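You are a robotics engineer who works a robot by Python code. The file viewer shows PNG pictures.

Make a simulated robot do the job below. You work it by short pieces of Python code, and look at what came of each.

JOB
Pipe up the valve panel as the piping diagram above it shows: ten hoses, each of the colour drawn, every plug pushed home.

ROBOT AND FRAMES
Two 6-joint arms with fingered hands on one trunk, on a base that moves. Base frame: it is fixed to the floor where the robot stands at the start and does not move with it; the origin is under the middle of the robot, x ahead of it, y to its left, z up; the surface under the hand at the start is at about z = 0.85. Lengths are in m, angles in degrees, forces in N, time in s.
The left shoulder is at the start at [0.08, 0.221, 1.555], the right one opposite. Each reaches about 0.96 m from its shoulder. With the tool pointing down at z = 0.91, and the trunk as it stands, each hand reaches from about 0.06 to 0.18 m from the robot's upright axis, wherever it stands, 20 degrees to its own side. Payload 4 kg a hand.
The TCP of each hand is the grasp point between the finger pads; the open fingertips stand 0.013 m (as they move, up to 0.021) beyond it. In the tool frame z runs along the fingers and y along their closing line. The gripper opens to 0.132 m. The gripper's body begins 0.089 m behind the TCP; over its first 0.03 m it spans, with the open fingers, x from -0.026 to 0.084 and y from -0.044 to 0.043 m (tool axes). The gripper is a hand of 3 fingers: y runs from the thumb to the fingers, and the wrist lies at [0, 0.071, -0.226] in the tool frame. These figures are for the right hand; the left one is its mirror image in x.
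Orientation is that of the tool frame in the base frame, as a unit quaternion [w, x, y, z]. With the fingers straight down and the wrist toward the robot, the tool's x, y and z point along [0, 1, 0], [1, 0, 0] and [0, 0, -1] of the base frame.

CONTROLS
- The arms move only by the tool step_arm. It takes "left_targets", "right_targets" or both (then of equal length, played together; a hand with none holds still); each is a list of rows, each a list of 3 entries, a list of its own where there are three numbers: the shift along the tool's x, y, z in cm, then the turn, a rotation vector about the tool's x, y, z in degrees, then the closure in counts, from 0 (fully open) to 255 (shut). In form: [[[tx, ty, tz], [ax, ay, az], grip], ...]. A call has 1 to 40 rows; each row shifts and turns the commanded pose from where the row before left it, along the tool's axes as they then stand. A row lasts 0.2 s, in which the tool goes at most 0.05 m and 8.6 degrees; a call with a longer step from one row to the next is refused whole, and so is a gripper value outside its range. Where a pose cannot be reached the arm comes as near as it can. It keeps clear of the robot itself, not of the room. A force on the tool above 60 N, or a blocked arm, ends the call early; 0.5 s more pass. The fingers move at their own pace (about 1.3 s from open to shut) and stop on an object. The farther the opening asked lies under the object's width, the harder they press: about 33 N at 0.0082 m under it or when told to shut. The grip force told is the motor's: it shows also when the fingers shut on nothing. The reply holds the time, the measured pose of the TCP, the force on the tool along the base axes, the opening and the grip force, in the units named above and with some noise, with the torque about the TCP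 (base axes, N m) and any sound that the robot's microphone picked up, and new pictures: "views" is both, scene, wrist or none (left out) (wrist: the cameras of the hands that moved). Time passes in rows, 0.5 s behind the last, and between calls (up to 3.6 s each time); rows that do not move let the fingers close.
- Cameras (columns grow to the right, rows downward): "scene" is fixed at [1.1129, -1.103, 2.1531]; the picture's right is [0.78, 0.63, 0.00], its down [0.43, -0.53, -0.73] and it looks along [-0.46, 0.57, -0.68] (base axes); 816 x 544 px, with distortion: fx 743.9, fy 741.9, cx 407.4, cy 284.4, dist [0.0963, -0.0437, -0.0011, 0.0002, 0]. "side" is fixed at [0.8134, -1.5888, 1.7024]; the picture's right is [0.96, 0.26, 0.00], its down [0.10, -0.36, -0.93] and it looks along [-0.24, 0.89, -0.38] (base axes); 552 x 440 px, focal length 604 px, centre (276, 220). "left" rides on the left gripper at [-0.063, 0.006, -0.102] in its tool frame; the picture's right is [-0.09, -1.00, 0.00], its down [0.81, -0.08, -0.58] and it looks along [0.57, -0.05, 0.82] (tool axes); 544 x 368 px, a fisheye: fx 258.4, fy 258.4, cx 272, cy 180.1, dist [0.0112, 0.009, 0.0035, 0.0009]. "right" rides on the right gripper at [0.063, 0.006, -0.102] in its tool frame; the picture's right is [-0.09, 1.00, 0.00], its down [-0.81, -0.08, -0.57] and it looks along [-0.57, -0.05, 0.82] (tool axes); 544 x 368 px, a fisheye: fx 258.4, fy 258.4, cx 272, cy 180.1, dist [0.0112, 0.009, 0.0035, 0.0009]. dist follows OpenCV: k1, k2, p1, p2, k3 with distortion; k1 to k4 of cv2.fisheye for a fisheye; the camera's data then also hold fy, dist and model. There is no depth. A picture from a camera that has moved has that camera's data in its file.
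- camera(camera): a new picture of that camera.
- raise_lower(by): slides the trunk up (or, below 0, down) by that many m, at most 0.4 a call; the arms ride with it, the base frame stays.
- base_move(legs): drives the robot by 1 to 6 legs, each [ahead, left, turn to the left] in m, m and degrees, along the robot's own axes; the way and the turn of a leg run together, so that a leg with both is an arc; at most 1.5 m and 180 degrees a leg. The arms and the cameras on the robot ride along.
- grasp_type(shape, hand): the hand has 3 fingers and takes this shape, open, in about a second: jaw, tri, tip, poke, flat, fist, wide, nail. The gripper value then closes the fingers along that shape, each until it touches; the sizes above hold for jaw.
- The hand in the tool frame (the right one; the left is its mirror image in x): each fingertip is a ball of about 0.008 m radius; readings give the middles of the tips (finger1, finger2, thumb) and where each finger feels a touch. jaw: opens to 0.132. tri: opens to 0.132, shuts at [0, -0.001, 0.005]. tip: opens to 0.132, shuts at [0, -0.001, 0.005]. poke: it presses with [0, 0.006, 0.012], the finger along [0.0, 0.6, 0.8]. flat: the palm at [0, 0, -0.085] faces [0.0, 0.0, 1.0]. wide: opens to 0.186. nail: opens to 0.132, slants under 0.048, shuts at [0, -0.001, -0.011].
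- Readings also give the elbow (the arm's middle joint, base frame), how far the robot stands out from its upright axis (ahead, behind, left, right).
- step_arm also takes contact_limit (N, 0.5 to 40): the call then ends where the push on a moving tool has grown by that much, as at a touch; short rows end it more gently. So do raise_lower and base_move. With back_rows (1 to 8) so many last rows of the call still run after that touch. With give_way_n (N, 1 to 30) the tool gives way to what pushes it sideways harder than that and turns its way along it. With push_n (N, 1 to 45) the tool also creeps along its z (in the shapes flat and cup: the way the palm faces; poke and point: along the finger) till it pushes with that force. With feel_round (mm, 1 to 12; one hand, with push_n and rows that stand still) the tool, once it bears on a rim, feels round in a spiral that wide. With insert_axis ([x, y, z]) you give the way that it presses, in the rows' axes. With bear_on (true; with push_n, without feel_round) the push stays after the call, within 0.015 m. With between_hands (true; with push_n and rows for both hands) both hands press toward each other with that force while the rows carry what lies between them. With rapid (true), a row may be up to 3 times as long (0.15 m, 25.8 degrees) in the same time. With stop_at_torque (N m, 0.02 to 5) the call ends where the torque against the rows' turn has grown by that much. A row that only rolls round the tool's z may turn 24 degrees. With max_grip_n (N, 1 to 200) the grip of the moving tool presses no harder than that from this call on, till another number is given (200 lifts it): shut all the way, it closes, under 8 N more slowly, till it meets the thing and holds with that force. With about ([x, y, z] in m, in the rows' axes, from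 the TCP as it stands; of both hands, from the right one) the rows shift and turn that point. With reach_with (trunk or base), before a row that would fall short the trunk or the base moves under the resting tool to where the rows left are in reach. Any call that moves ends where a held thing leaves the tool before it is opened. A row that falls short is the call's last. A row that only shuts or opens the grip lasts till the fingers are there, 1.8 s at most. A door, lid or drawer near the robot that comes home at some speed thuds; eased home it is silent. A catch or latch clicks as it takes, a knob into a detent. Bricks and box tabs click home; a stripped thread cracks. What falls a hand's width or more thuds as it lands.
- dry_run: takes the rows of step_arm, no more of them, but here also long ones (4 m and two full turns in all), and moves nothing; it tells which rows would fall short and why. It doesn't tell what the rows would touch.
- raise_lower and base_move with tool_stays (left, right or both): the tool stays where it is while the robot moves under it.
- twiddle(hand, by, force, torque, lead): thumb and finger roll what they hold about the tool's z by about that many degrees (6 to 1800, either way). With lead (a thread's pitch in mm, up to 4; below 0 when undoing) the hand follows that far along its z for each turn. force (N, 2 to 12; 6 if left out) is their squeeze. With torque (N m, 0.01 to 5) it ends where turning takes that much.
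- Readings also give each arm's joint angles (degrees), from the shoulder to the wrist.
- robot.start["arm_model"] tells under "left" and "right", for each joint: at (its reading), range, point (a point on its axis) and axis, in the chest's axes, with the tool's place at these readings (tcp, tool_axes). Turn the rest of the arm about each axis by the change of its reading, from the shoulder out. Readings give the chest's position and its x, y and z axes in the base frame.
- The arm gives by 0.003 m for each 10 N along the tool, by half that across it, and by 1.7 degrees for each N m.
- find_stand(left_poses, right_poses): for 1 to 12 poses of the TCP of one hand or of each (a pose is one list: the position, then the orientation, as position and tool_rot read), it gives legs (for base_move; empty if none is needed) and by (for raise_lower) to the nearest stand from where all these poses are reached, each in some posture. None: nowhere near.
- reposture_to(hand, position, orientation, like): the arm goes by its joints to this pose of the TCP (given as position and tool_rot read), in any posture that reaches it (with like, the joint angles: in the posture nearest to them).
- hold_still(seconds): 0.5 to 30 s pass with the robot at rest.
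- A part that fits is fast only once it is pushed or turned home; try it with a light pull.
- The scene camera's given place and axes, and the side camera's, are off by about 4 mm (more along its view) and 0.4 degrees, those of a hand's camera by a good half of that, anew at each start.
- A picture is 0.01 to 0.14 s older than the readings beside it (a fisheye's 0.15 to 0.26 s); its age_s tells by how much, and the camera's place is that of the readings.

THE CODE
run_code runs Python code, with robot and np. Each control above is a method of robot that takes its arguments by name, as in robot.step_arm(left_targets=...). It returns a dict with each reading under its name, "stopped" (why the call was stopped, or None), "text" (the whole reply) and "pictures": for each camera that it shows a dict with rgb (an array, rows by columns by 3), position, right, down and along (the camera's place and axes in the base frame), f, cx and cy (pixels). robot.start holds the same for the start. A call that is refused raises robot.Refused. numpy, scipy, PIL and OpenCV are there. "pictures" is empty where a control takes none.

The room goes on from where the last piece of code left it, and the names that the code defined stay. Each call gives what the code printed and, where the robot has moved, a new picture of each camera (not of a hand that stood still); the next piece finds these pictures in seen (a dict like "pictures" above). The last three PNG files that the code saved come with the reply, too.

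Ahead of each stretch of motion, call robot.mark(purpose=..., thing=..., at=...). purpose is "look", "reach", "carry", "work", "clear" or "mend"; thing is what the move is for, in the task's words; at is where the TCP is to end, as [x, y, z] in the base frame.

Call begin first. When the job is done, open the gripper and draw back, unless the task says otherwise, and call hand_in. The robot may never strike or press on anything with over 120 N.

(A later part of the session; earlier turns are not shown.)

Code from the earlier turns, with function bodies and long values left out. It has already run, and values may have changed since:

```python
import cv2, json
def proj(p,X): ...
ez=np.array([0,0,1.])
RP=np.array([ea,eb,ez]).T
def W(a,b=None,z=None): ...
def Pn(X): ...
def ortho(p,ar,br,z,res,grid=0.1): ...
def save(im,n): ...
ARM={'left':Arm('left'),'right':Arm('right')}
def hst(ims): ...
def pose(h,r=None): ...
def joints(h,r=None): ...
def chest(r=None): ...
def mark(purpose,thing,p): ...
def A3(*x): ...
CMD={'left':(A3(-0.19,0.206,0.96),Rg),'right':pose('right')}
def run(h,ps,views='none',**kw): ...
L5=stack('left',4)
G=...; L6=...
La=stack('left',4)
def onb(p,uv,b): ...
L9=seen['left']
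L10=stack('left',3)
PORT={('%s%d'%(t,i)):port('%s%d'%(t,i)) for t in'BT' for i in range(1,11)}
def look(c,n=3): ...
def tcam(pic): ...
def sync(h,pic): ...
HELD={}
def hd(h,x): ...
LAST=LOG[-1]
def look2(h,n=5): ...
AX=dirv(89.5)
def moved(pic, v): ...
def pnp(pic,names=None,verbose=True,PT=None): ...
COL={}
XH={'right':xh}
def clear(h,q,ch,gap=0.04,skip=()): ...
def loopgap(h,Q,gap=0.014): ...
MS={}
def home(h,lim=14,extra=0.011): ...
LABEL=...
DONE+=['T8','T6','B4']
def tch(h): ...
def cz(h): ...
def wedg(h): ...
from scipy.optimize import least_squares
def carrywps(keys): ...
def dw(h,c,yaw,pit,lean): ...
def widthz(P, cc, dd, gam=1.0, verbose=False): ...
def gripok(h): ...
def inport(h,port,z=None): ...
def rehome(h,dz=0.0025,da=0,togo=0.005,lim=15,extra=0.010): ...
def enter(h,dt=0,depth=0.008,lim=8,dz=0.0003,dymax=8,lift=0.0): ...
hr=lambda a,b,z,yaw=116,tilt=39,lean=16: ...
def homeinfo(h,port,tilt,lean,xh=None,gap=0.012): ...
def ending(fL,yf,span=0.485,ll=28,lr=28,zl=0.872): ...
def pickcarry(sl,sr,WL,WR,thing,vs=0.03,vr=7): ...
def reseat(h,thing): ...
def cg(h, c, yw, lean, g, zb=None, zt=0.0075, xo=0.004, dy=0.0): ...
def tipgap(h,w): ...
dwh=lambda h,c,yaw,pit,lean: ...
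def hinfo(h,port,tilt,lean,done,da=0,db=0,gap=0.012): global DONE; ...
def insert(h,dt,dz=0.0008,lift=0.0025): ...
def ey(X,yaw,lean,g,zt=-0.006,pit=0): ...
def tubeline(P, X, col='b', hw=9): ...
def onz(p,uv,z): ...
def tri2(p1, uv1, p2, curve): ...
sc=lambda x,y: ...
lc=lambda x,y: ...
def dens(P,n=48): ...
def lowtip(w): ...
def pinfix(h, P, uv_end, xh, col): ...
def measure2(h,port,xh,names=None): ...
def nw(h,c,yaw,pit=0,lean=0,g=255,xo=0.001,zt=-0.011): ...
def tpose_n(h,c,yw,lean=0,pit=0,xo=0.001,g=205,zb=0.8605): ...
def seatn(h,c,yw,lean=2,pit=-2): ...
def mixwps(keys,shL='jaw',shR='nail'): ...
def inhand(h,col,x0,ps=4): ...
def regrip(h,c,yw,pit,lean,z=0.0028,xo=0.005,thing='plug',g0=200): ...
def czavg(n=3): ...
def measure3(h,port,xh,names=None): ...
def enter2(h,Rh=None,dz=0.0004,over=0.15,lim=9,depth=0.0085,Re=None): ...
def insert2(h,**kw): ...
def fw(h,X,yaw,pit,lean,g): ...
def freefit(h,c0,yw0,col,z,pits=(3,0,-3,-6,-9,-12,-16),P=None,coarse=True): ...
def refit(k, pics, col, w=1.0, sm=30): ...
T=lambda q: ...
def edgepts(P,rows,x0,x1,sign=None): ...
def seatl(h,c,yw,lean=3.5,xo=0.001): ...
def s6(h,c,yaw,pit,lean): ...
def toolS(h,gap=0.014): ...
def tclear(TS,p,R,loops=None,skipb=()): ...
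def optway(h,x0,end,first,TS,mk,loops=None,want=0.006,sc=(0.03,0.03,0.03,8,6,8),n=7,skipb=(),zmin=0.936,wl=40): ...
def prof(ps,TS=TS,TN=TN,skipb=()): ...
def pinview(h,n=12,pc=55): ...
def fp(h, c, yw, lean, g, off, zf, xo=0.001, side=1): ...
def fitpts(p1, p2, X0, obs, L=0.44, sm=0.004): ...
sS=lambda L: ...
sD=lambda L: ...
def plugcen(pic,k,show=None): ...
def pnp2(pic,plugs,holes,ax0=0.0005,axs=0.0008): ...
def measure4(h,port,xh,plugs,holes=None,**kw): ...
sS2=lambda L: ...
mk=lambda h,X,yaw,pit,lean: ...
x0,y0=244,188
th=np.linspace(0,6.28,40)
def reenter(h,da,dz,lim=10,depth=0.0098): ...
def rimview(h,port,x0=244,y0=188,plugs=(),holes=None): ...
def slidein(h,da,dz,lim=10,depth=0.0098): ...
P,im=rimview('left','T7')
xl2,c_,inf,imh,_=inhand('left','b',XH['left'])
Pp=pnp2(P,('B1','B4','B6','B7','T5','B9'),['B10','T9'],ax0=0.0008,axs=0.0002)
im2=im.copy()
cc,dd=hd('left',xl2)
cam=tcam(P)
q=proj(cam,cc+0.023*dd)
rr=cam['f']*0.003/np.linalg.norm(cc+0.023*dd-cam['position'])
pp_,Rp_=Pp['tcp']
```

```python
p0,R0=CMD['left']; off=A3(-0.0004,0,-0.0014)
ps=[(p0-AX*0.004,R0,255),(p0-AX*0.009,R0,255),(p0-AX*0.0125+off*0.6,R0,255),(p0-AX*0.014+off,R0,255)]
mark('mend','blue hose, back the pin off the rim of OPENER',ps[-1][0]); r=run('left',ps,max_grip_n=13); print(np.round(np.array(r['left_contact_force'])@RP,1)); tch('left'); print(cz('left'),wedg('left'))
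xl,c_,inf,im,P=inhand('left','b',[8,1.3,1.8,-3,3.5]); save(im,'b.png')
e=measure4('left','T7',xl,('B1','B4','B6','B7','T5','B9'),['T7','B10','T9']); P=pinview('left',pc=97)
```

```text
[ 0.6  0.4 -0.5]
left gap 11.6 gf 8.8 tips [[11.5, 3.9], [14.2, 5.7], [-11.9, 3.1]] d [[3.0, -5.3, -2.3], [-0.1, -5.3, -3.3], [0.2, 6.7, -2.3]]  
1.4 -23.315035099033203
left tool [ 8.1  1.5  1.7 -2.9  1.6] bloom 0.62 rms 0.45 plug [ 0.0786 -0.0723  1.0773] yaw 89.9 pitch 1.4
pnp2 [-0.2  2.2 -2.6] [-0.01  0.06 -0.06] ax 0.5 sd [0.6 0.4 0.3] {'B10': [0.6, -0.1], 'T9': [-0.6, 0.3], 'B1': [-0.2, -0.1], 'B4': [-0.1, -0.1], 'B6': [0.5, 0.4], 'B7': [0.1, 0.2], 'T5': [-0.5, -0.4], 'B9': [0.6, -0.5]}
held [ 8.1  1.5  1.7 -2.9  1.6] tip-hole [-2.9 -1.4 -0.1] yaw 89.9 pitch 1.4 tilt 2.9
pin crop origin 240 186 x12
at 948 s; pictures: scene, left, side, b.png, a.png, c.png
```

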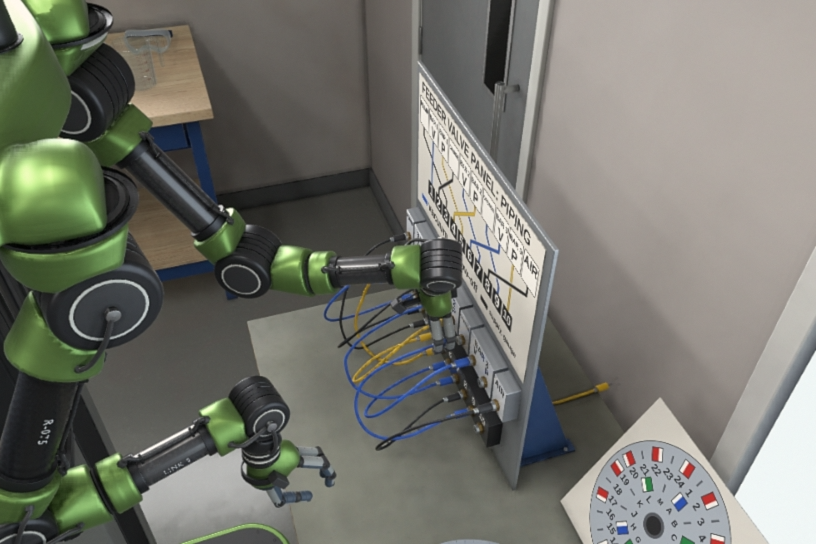

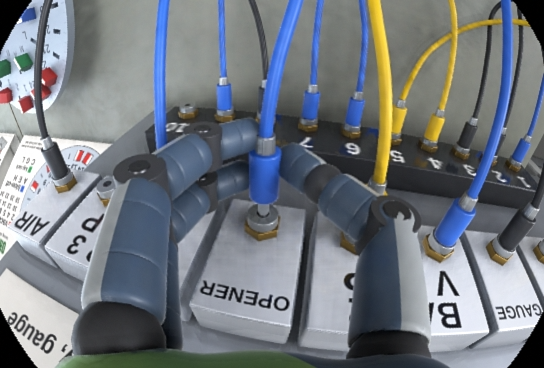

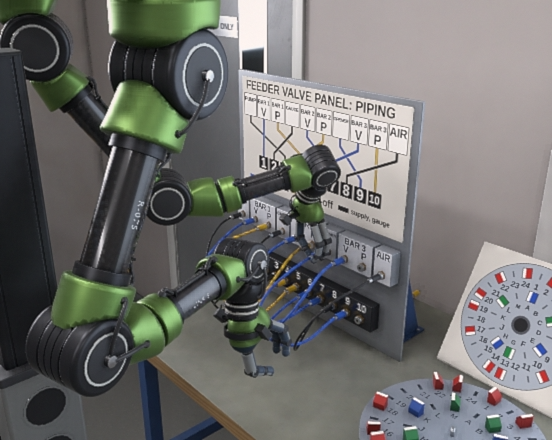

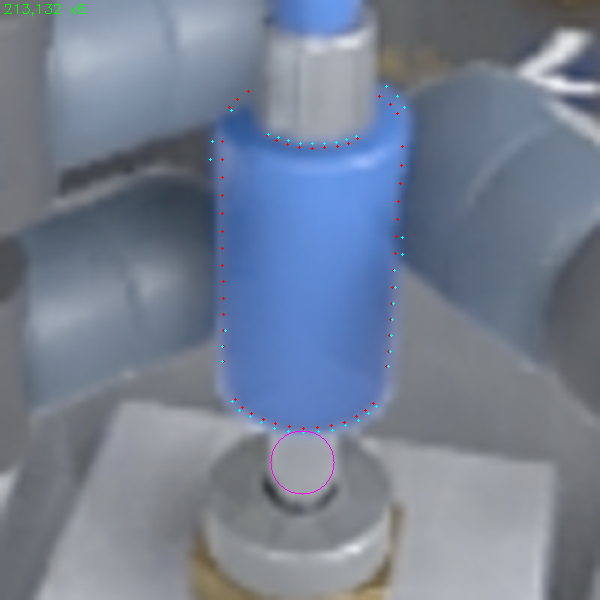

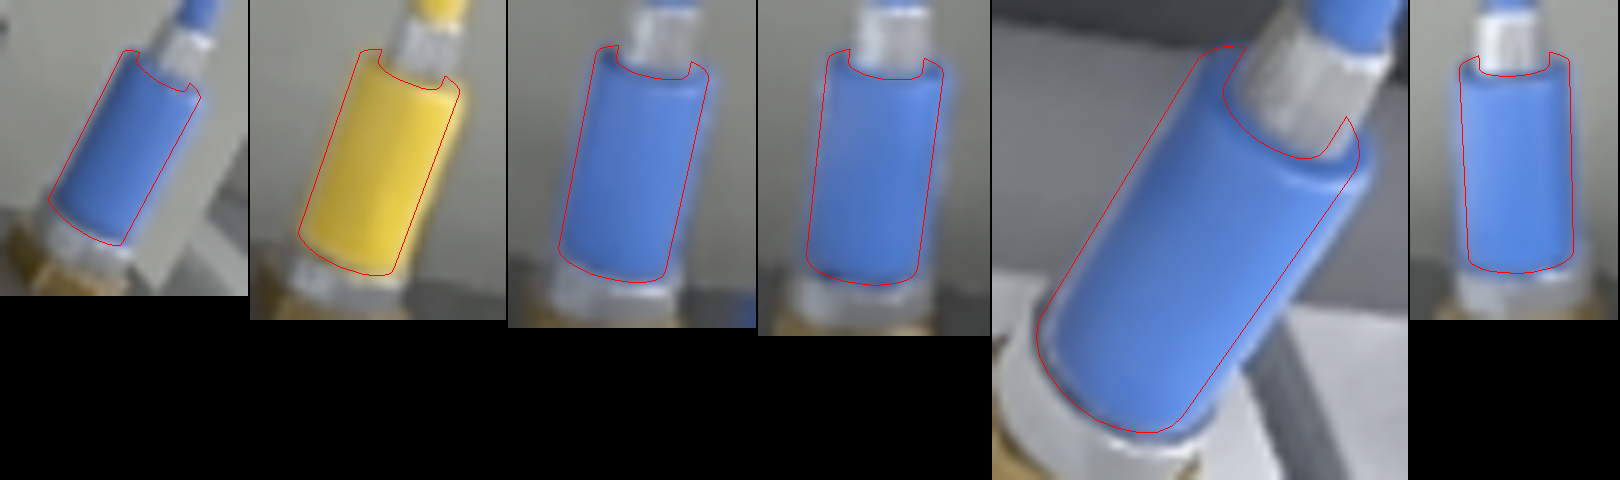

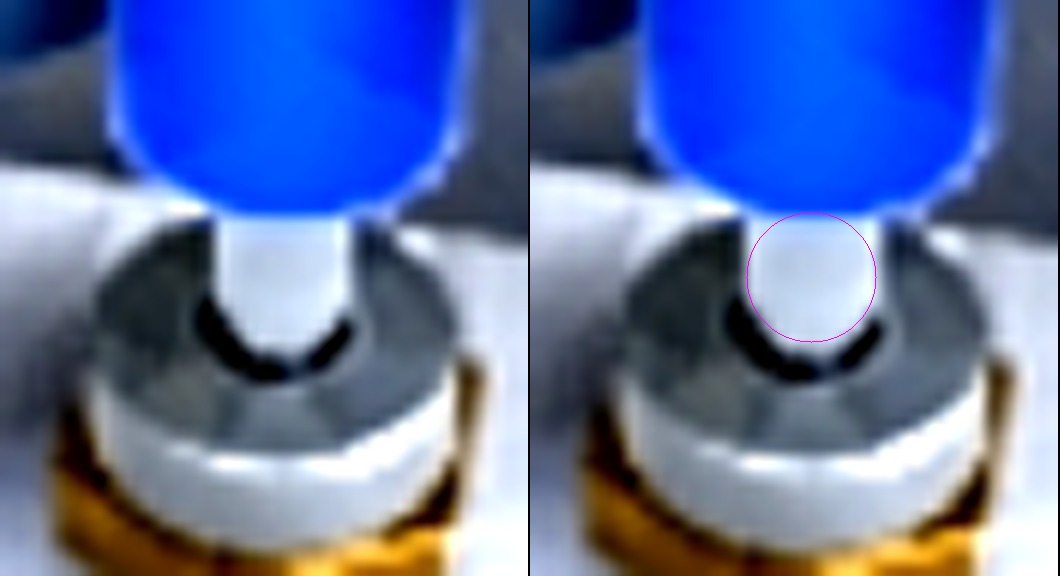

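```python
def pnp3(pic,plugs,U,ax0=0.0007,axs=0.0004):
    v=np.zeros(7)
    for it in range(2):
        P0=moved(pic,v[:6]); O={}
        for k in plugs:
            o=plugcen(P0,k)
            if o and o[1]>0.8: O[k]=proj(P0,W(PORT[k]-0.013*AX))+o[0]
        def f(v):
            q=moved(pic,v[:6]); return np.r_[np.concatenate([(proj(q,W(PORT[k]))-U[k])/0.25 for k in U]+[(proj(q,W(PORT[k]-(0.013-v[6])*AX))-O[k])/0.45 for k in O]),v[:3]/0.003,v[3:6]/0.004,(v[6]-ax0)/axs]
        o=least_squares(f,v,x_scale=[.001]*3+[.003]*3+[.001],loss='soft_l1'); v=o.x
    print('pnp3',np.round(v[:3]*1000,1),np.round(np.degrees(v[3:6]),2),'ax %.1f'%(v[6]*1000),{k:np.round(e,1).tolist() for k,e in zip(list(U)+list(O),o.fun[:-7].reshape(-1,2))})
    return moved(pic,v[:6])
P=look2('left',14); sync('left',P); P0=pnp(P,['B10','T9'],verbose=False); U=dict(P0['U']); U['T7']=np.array([240+275/12-0.5,186+326/12-0.5])
Pp=pnp3(P,('B1','B4','B6','B7','T5','B9'),U); pp_,Rp_=Pp['tcp']
for x in (xl,[8.0,1.5,1.7,-3.2,0.0],[7.3,1.5,1.0,-3.2,1.6]):
    cc,dd=hd('left',x); print(x,np.round((pp_+Rp_@(cc+0.026*dd)-onb(Pp,U['T7'],PORT['T7'][1]))*1000,1),proj(tcam(P),cc+0.023*dd),proj(tcam(P),cc+0.026*dd))
x0,y0=244,190; im=P['rgb'][y0:y0+42,x0:x0+40].astype(float); g=im.mean(2); lo,hi=np.percentile(g,1),np.percentile(g,99)
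im=cv2.resize(np.clip((im-lo)/(hi-lo)*255,0,255).astype(np.uint8),None,fx=18,fy=18,interpolation=cv2.INTER_CUBIC); im2=im.copy()
for rr,col in((0.0034,(255,0,0)),(0.0083,(0,255,0))):
    for q in proj(Pp,W(PORT['T7']+rr*np.c_[np.cos(th),0*th,np.sin(th)])): cv2.circle(im2,(int((q[0]-x0+.5)*18),int((q[1]-y0+.5)*18)),1,col,-1)
save(hst([im,im2]),'a.png')
```

```text
pnp3 [-0.3  2.3 -2.6] [ 0.    0.06 -0.1 ] ax 0.7 {'B10': [0.6, -0.2], 'T9': [-0.7, 0.3], 'T7': [-0.0, 0.0], 'B1': [-0.4, -0.1], 'B4': [-0.1, -0.2], 'B6': [0.6, 0.5], 'B7': [0.1, 0.2], 'T5': [-0.6, -0.4], 'B9': [0.6, -0.4]}
[ 8.126   1.5078  1.6832 -2.9125  1.586 ] [-0.5 -1.3  1.2] [262.9407 208.6183] [262.8293 212.5772]
[8.0, 1.5, 1.7, -3.2, 0.0] [-0.7 -1.5  1.8] [263.1547 209.2206] [263.0637 213.29  ]
[7.3, 1.5, 1.0, -3.2, 1.6] [-0.8 -2.2  1.8] [263.2464 208.3163] [263.1573 212.3089]
at 948 s; pictures: a.png
```

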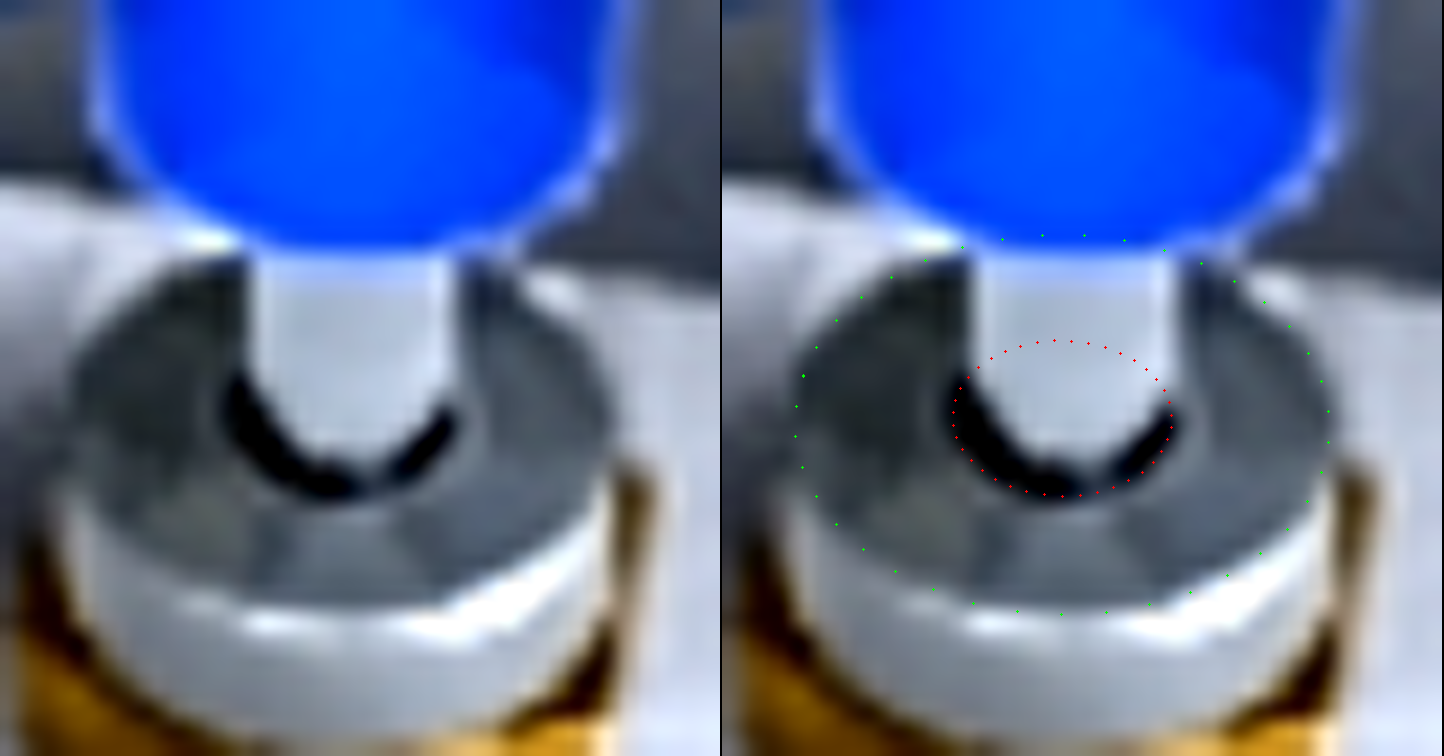

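```python
p0,R0=CMD['left']; off=A3(0.0005,0,-0.0016)
mark('mend','blue hose, centre the pin on OPENER',p0+off); r=run('left',[(p0+off*0.7,R0,255),(p0+off,R0,255)],max_grip_n=13); print(np.round(np.array(r['left_contact_force'])@RP,1),cz('left'))
def ringfit(P,port,x0=244,y0=190,v=None):
    im=P['rgb'][y0:y0+42,x0:x0+40].astype(float); g=im.mean(2); lo,hi=np.percentile(g,1),np.percentile(g,99)
    im=cv2.resize(np.clip((im-lo)/(hi-lo)*255,0,255).astype(np.uint8),None,fx=18,fy=18,interpolation=cv2.INTER_CUBIC); im2=im.copy()
    for rr,col in((0.0034,(255,0,0)),(0.0083,(0,255,0))):
        for q in proj(v,W(PORT[port]+rr*np.c_[np.cos(th),0*th,np.sin(th)])): cv2.circle(im2,(int((q[0]-x0+.5)*18),int((q[1]-y0+.5)*18)),1,col,-1)
    save(hst([im,im2]),'a.png')
P=look2('left',14); sync('left',P); print(np.round((P['tcp'][0]-p0)*1000,1)); P0=pnp(P,['B10','T9'],verbose=False); Pp=pnp3(P,('B1','B4','B6','B7','T5','B9'),dict(P0['U'])); pp_,Rp_=Pp['tcp']
xl,c_,inf,im,_=inhand('left','b',xl); cc,dd=hd('left',xl); print(np.round((pp_+Rp_@(cc+0.026*dd)-PORT['T7'])*1000,1)); ringfit(P,'T7',v=Pp)
```

```text
[-0.8 -0.4 -0.8] 1.575
[-0.5 -0.5 -2. ]
pnp3 [ 0.3  1.5 -1.4] [ 0.03 -0.07  0.01] ax 0.7 {'B10': [0.2, -0.1], 'T9': [-0.6, 0.3], 'B1': [-0.5, -0.3], 'B4': [0.2, -0.1], 'B6': [0.6, 0.3], 'B7': [0.2, 0.3], 'T5': [-0.5, -0.4], 'B9': [0.6, -0.1]}
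left tool [ 8.2  1.5  1.6 -2.5  0.6] bloom 0.41 rms 0.41 plug [ 0.078  -0.0728  1.0754] yaw 89.7 pitch 2.4
[-0.4 -2.5  1.1]
at 949 s; pictures: scene, side, a.png
```

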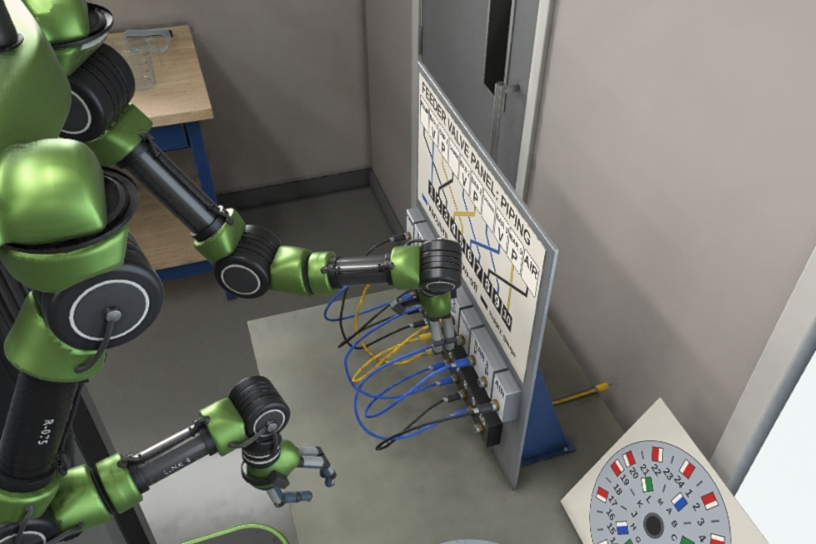

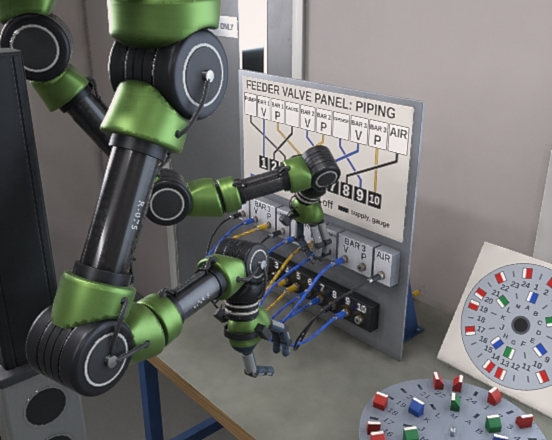

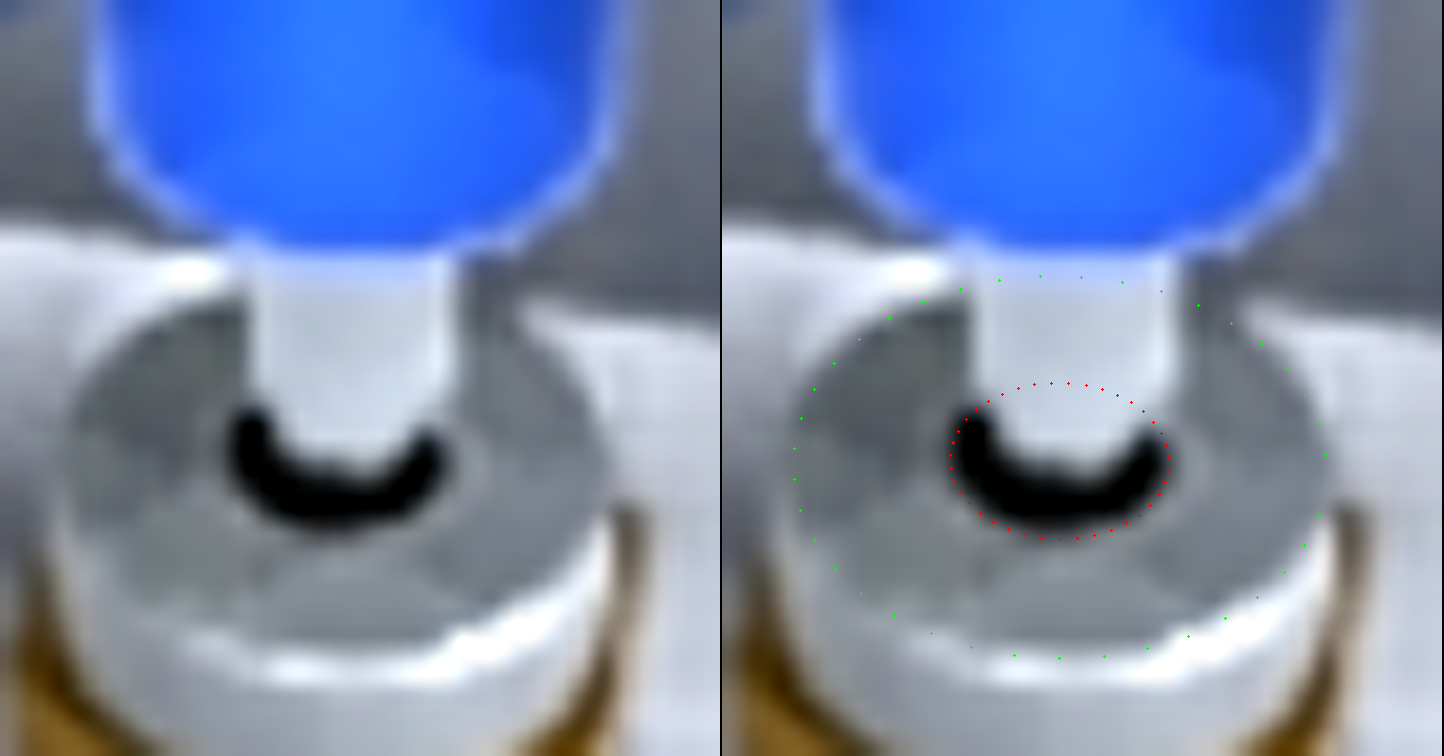

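```python
cc,dd=hd('left',xl); XH['left']=xl.copy(); HELD['left']=(cc,dd); d=Rp_@dd
MS['left']=dict(e=A3(-0.0004,-0.0039,0.0018),tipt=cc+0.026*dd,dd=dd,yaw=89.7,tcp=P['tcp'],port='T7',dR=np.eye(3))
m=MS['left']; p0,R0=CMD['left']; off=A3(0.0004,0,-0.0018); m.update(X0=p0+R0@m['tipt']-m['e'],R1=R0,dt=0)
ps=[(p0+off*0.7,R0,255),(p0+off+AX*0.001,R0,255)]+[(p0+off+AX*(0.0039+s)+ez*0.0010*np.clip((s-0.004)/0.0045,0,1),R0,255) for s in np.r_[-0.001,0.0008,np.arange(0.0025,0.0099,0.0012)]]
mark('work','blue hose, push plug into OPENER',ps[-1][0]+0.003*AX); r=run('left',ps,contact_limit=9,max_grip_n=14); p,R=pose('left'); m['got']=(p+R@m['tipt']-m['X0'])@AX
print('depth %.1f'%(m['got']*1000),np.round(np.array(r['left_contact_force'])@RP,1),r['stopped'] is not None); tch('left'); print(cz('left'))
if m['got']>0.0042 and gripok('left'):
    r=home('left')
    if 'T7' not in DONE and gripok('left'):
        F=np.array(r['left_contact_force'])@RP
        if np.hypot(F[0],F[2])>1.2 and m['got']>0.006:
            u=np.array([F[0],F[2]])/np.hypot(F[0],F[2]); r=rehome('left',0.002*u[1],0.002*u[0],lim=14)
print(DONE)
```

```text
depth 8.5 [-0.7 -3.4 -1.3] False
left gap 10.8 gf 13.7 tips [[9.7, 3.4], [13.0, 5.1], [-11.0, 1.0]] d [[1.7, -3.2, -1.2], [0.2, -5.7, -2.9], [0.4, 6.0, -0.3]]  
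1.4500000000000002
home: depth 16.5 F [-0.5 -7.8  2.3] M [ 0.02  0.01 -0.04] stopped HEARD snap
left gap 0.0101 gf 20.0 touch [[-0.009, 0.0087, -0.0004], [0.0105, 0.0083, 0.0016], [0.0007, -0.0036, 0.0005]] [-75, -37, -14]
['T3', 'B5', 'B6', 'T8', 'B4', 'T6', 'B7', 'T5', 'B8', 'T10', 'B3', 'T1', 'B2', 'T4', 'B1', 'T2', 'B9', 'T7']
at 954 s; pictures: scene, left, side
```

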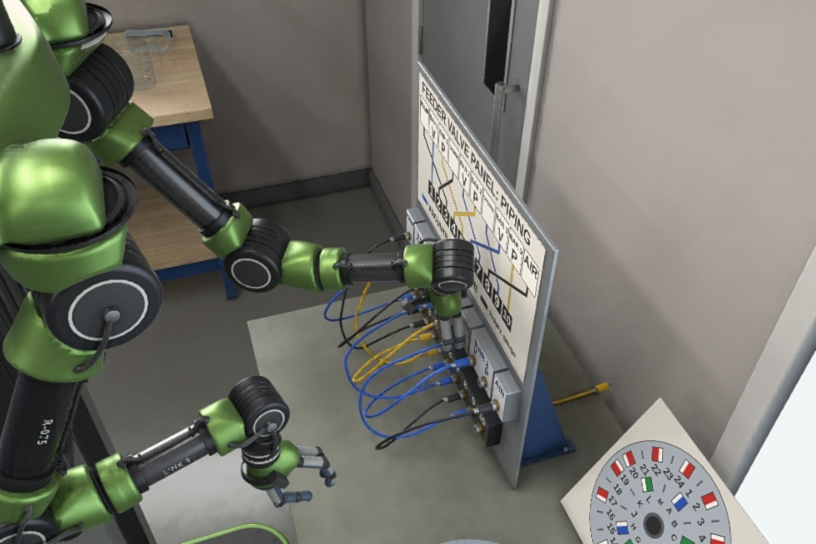

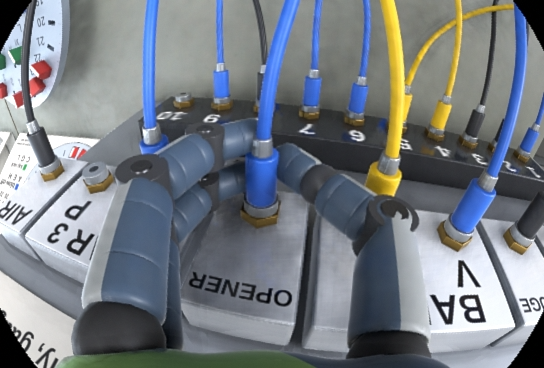

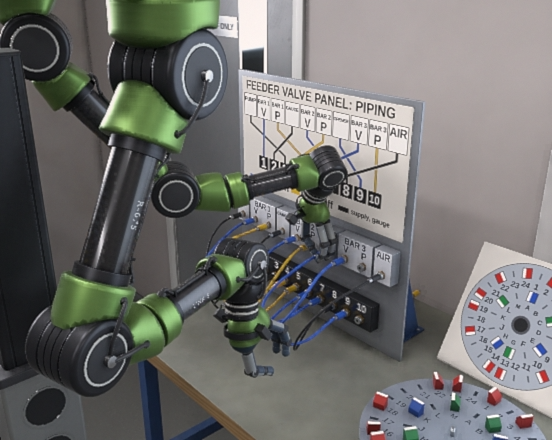

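```python
names=['L0','L1','L2','L3','L4','L5','L6','L7','L8','La','Lb','Lc','L9','L10','L11','L','Lq','Lp','Cq','Pg','PLh','Pl','PL2','Rh2']
ims=[]
for k in names:
    v=globals()[k]
    if v['rgb'].shape[:2]!=(368,544): continue
    im=cv2.resize(v['rgb'],(380,257)).copy(); cv2.putText(im,'%s %s'%(k,np.round(Pn(v['position']),2)),(5,15),0,0.5,(255,0,0),1); ims.append(im)
while len(ims)%5: ims.append(np.zeros_like(ims[0]))
save(np.vstack([np.hstack(ims[i:i+5]) for i in range(0,len(ims),5)]),'a.png')
S1=look('scene',10); D1=look('side',10)
save(hst([cv2.resize(G(S1['rgb'],0.8)[330:480,510:640],None,fx=6,fy=6,interpolation=cv2.INTER_CUBIC),cv2.resize(G(D1['rgb'],0.8)[250:370,380:470],None,fx=7,fy=7,interpolation=cv2.INTER_CUBIC)]),'b.png')
```

```text
at 954 s; pictures: a.png, b.png
```

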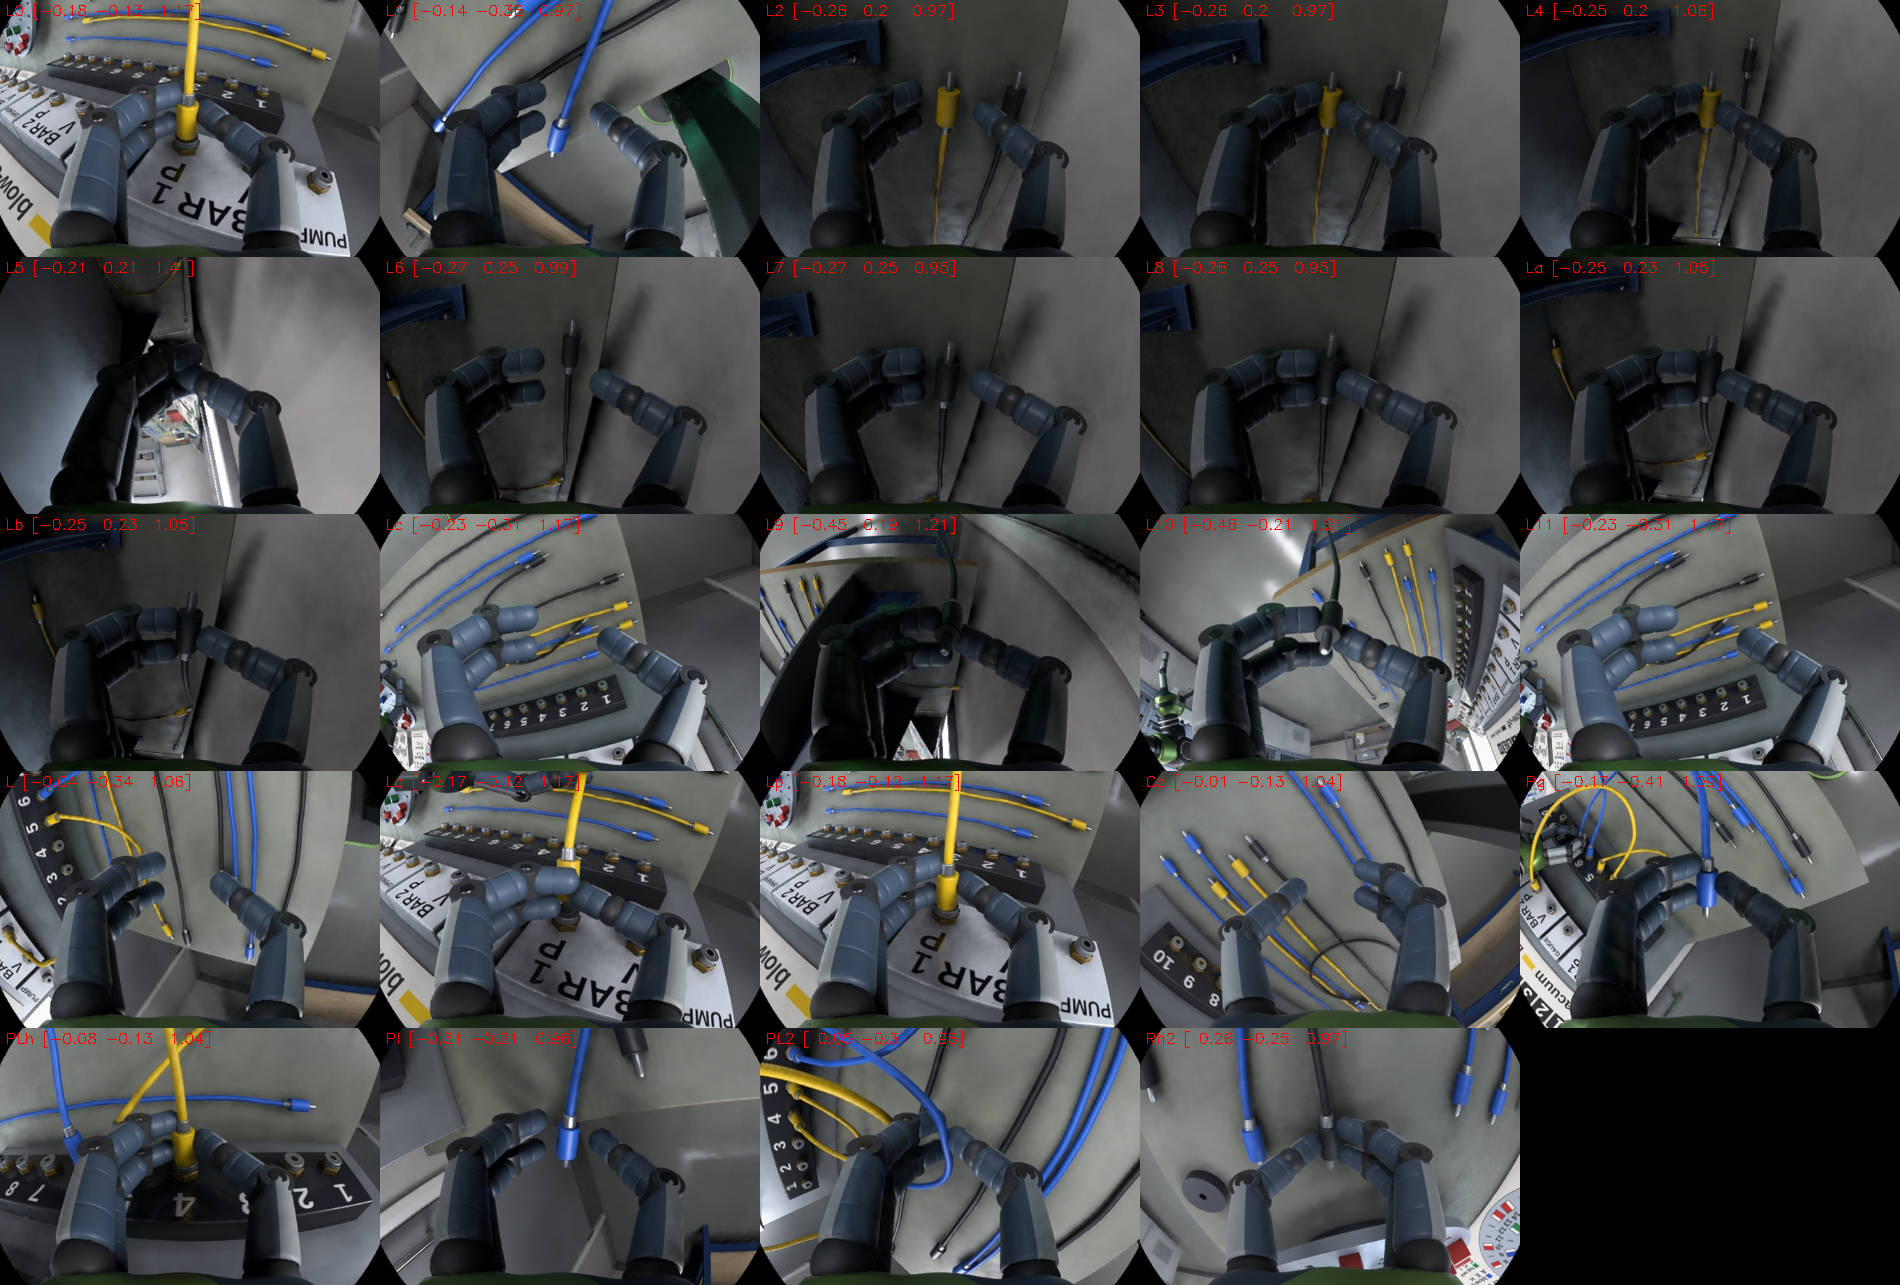

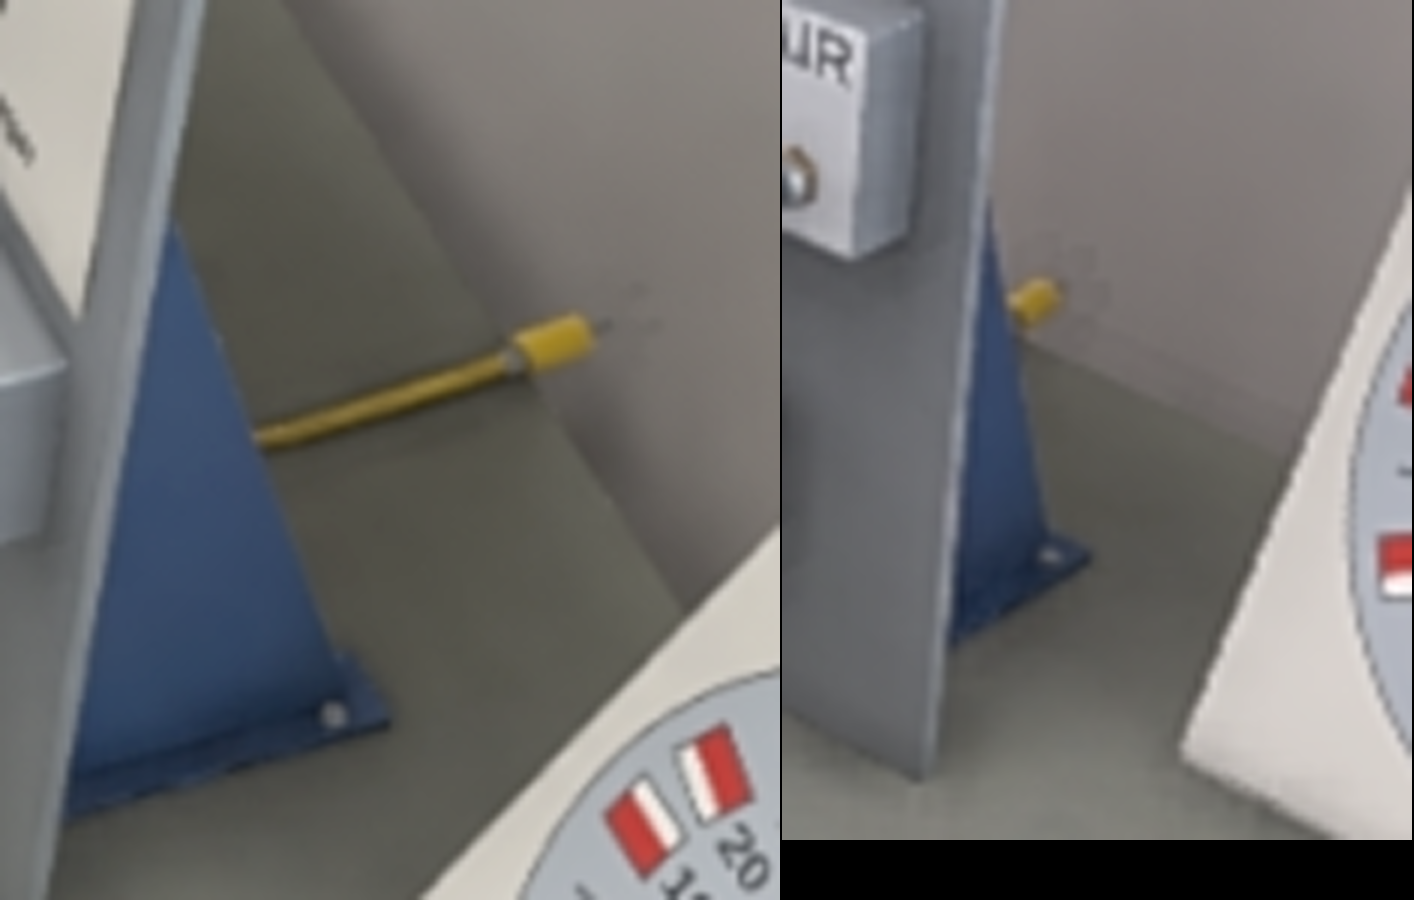

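```python
save(np.vstack([hst([cv2.resize(G(v['rgb'],0.5),None,fx=1.7,fy=1.7,interpolation=cv2.INTER_CUBIC) for v in pr_]) for pr_ in ((La,L9),(L6,L5))]),'a.png')
save(np.vstack([hst([G(ortho(v,(-0.35,0.35),(-0.03,0.35),0.854,0.0008,0.1),0.5) for v in pr_]) for pr_ in ((La,L9),(L6,L5))]),'b.png')
```

```text
at 954 s; pictures: a.png, b.png
```

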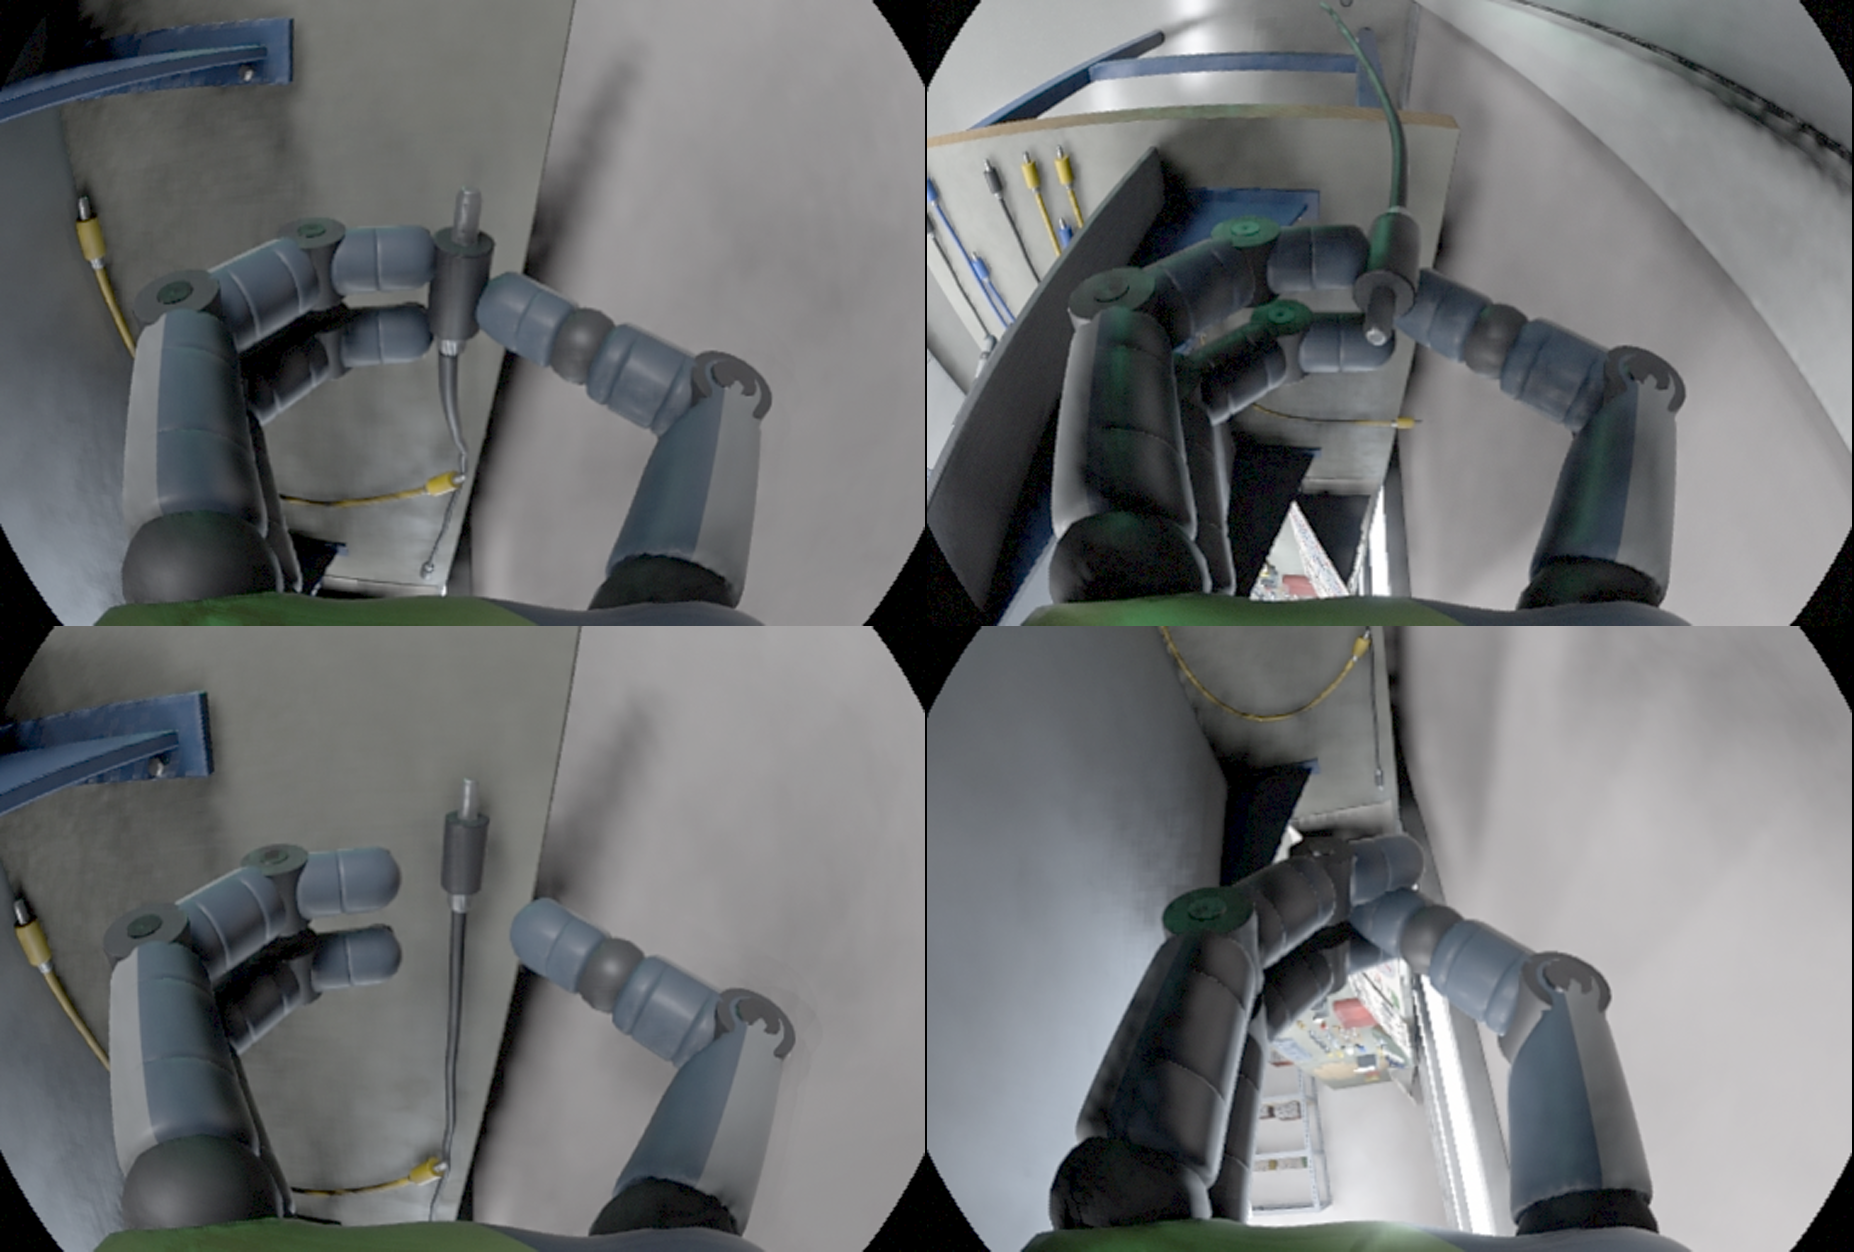

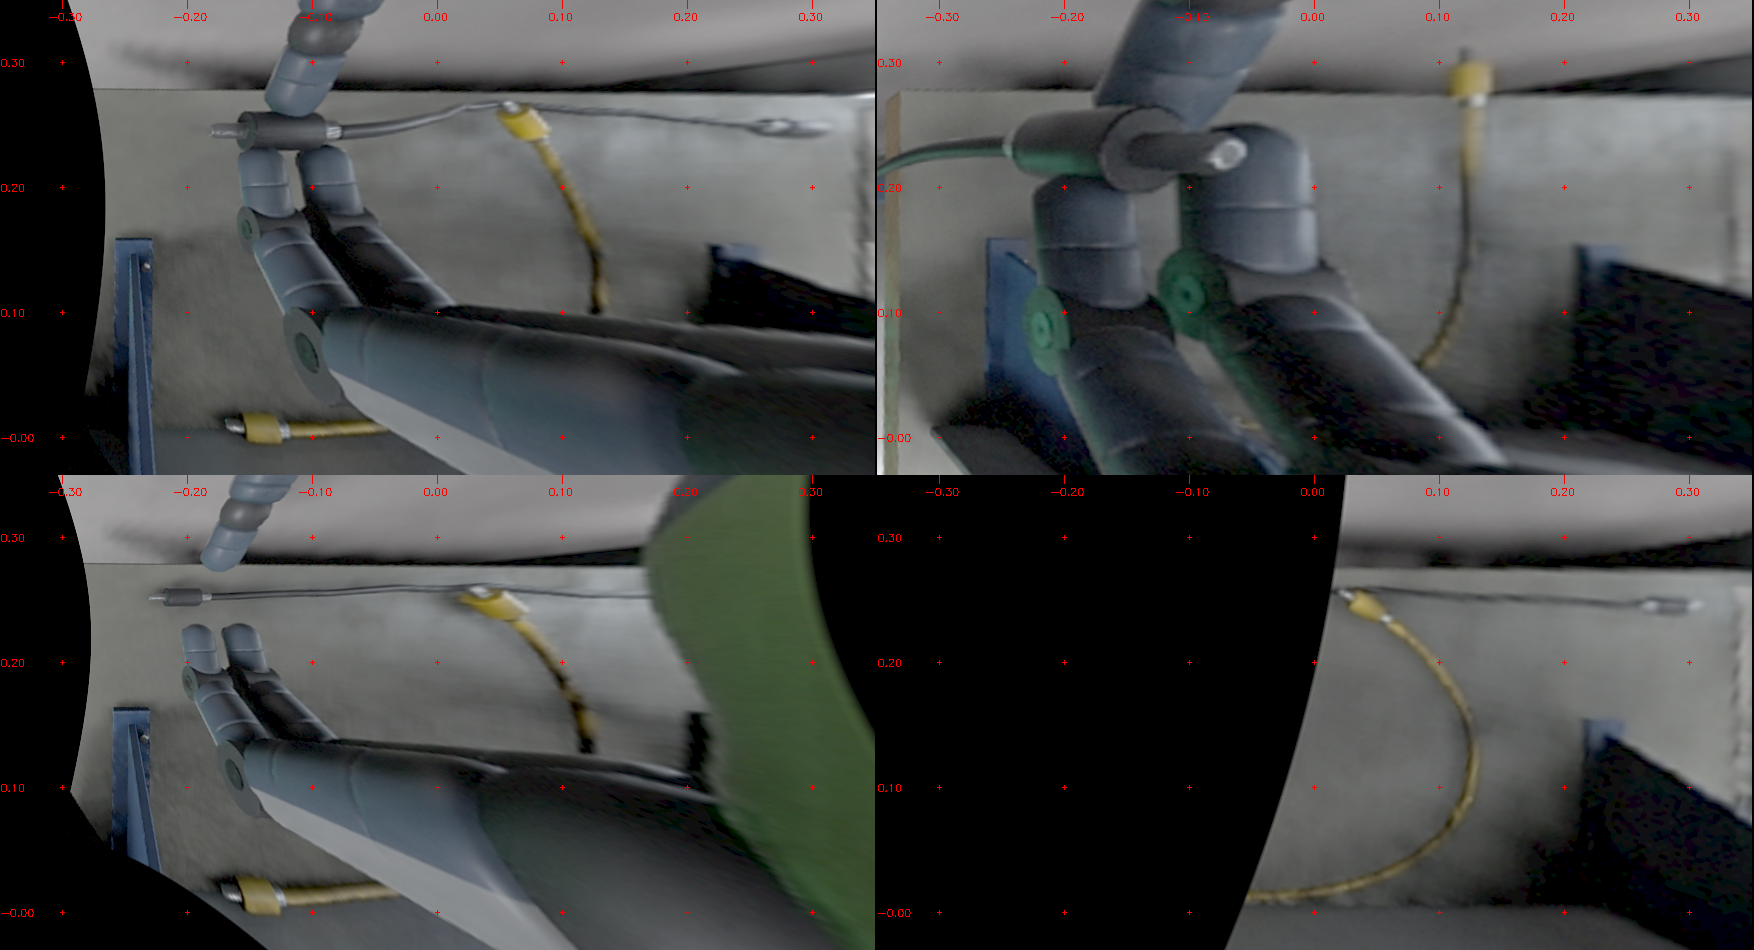

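```python
PRt=look2('right',6)
print(ARM['left'].__dict__.keys())
t,R,ps,axs=ARM['left'].fk(joints('left'),True); print(np.round(ps,3),np.linalg.norm(np.diff(ps,axis=0),axis=1),np.linalg.norm(ps[4]-ps[2])); print(robot.start['arm_model']['left'] if False else [ (j['range']) for j in robot.start['arm_model']['left']['joints']] if 'joints' in robot.start['arm_model']['left'] else robot.start['arm_model']['left'].keys())
ch=chest(); print(ch[0])
save(np.vstack([hst([G(ortho(v,(-0.3,0.5),(-1.0,-0.25),z,0.0015,0.1),0.7) for z in (0.2,0.3,0.4)]) for v in (PRt,S1)]),'a.png')
save(hst([cv2.resize(G(v['rgb'],0.7),None,fx=1.7,fy=1.7,interpolation=cv2.INTER_CUBIC) for v in (L9,L10)]),'b.png')
save(hst([robot.start['pictures']['scene']['rgb'],robot.start['pictures']['side']['rgb']]),'c.png')
```

```text
dict_keys(['h', 'q0', 'rng', 'p', 'ax', 't', 'R', 'K', 'K2'])
[[ 0.075  0.222  0.104]
 [ 0.075  0.222  0.   ]
 [ 0.28   0.12  -0.299]
 [ 0.383  0.068 -0.317]
 [ 0.587 -0.034 -0.277]
 [ 0.592  0.001 -0.338]] [0.1036 0.3769 0.1158 0.2326 0.07  ] 0.34405867589193645
dict_keys(['at', 'range', 'point', 'axis', 'slides', 'tcp', 'tool_axes'])
[ 0.0727 -0.6638  1.5855]
at 954 s; pictures: a.png, b.png, c.png
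```

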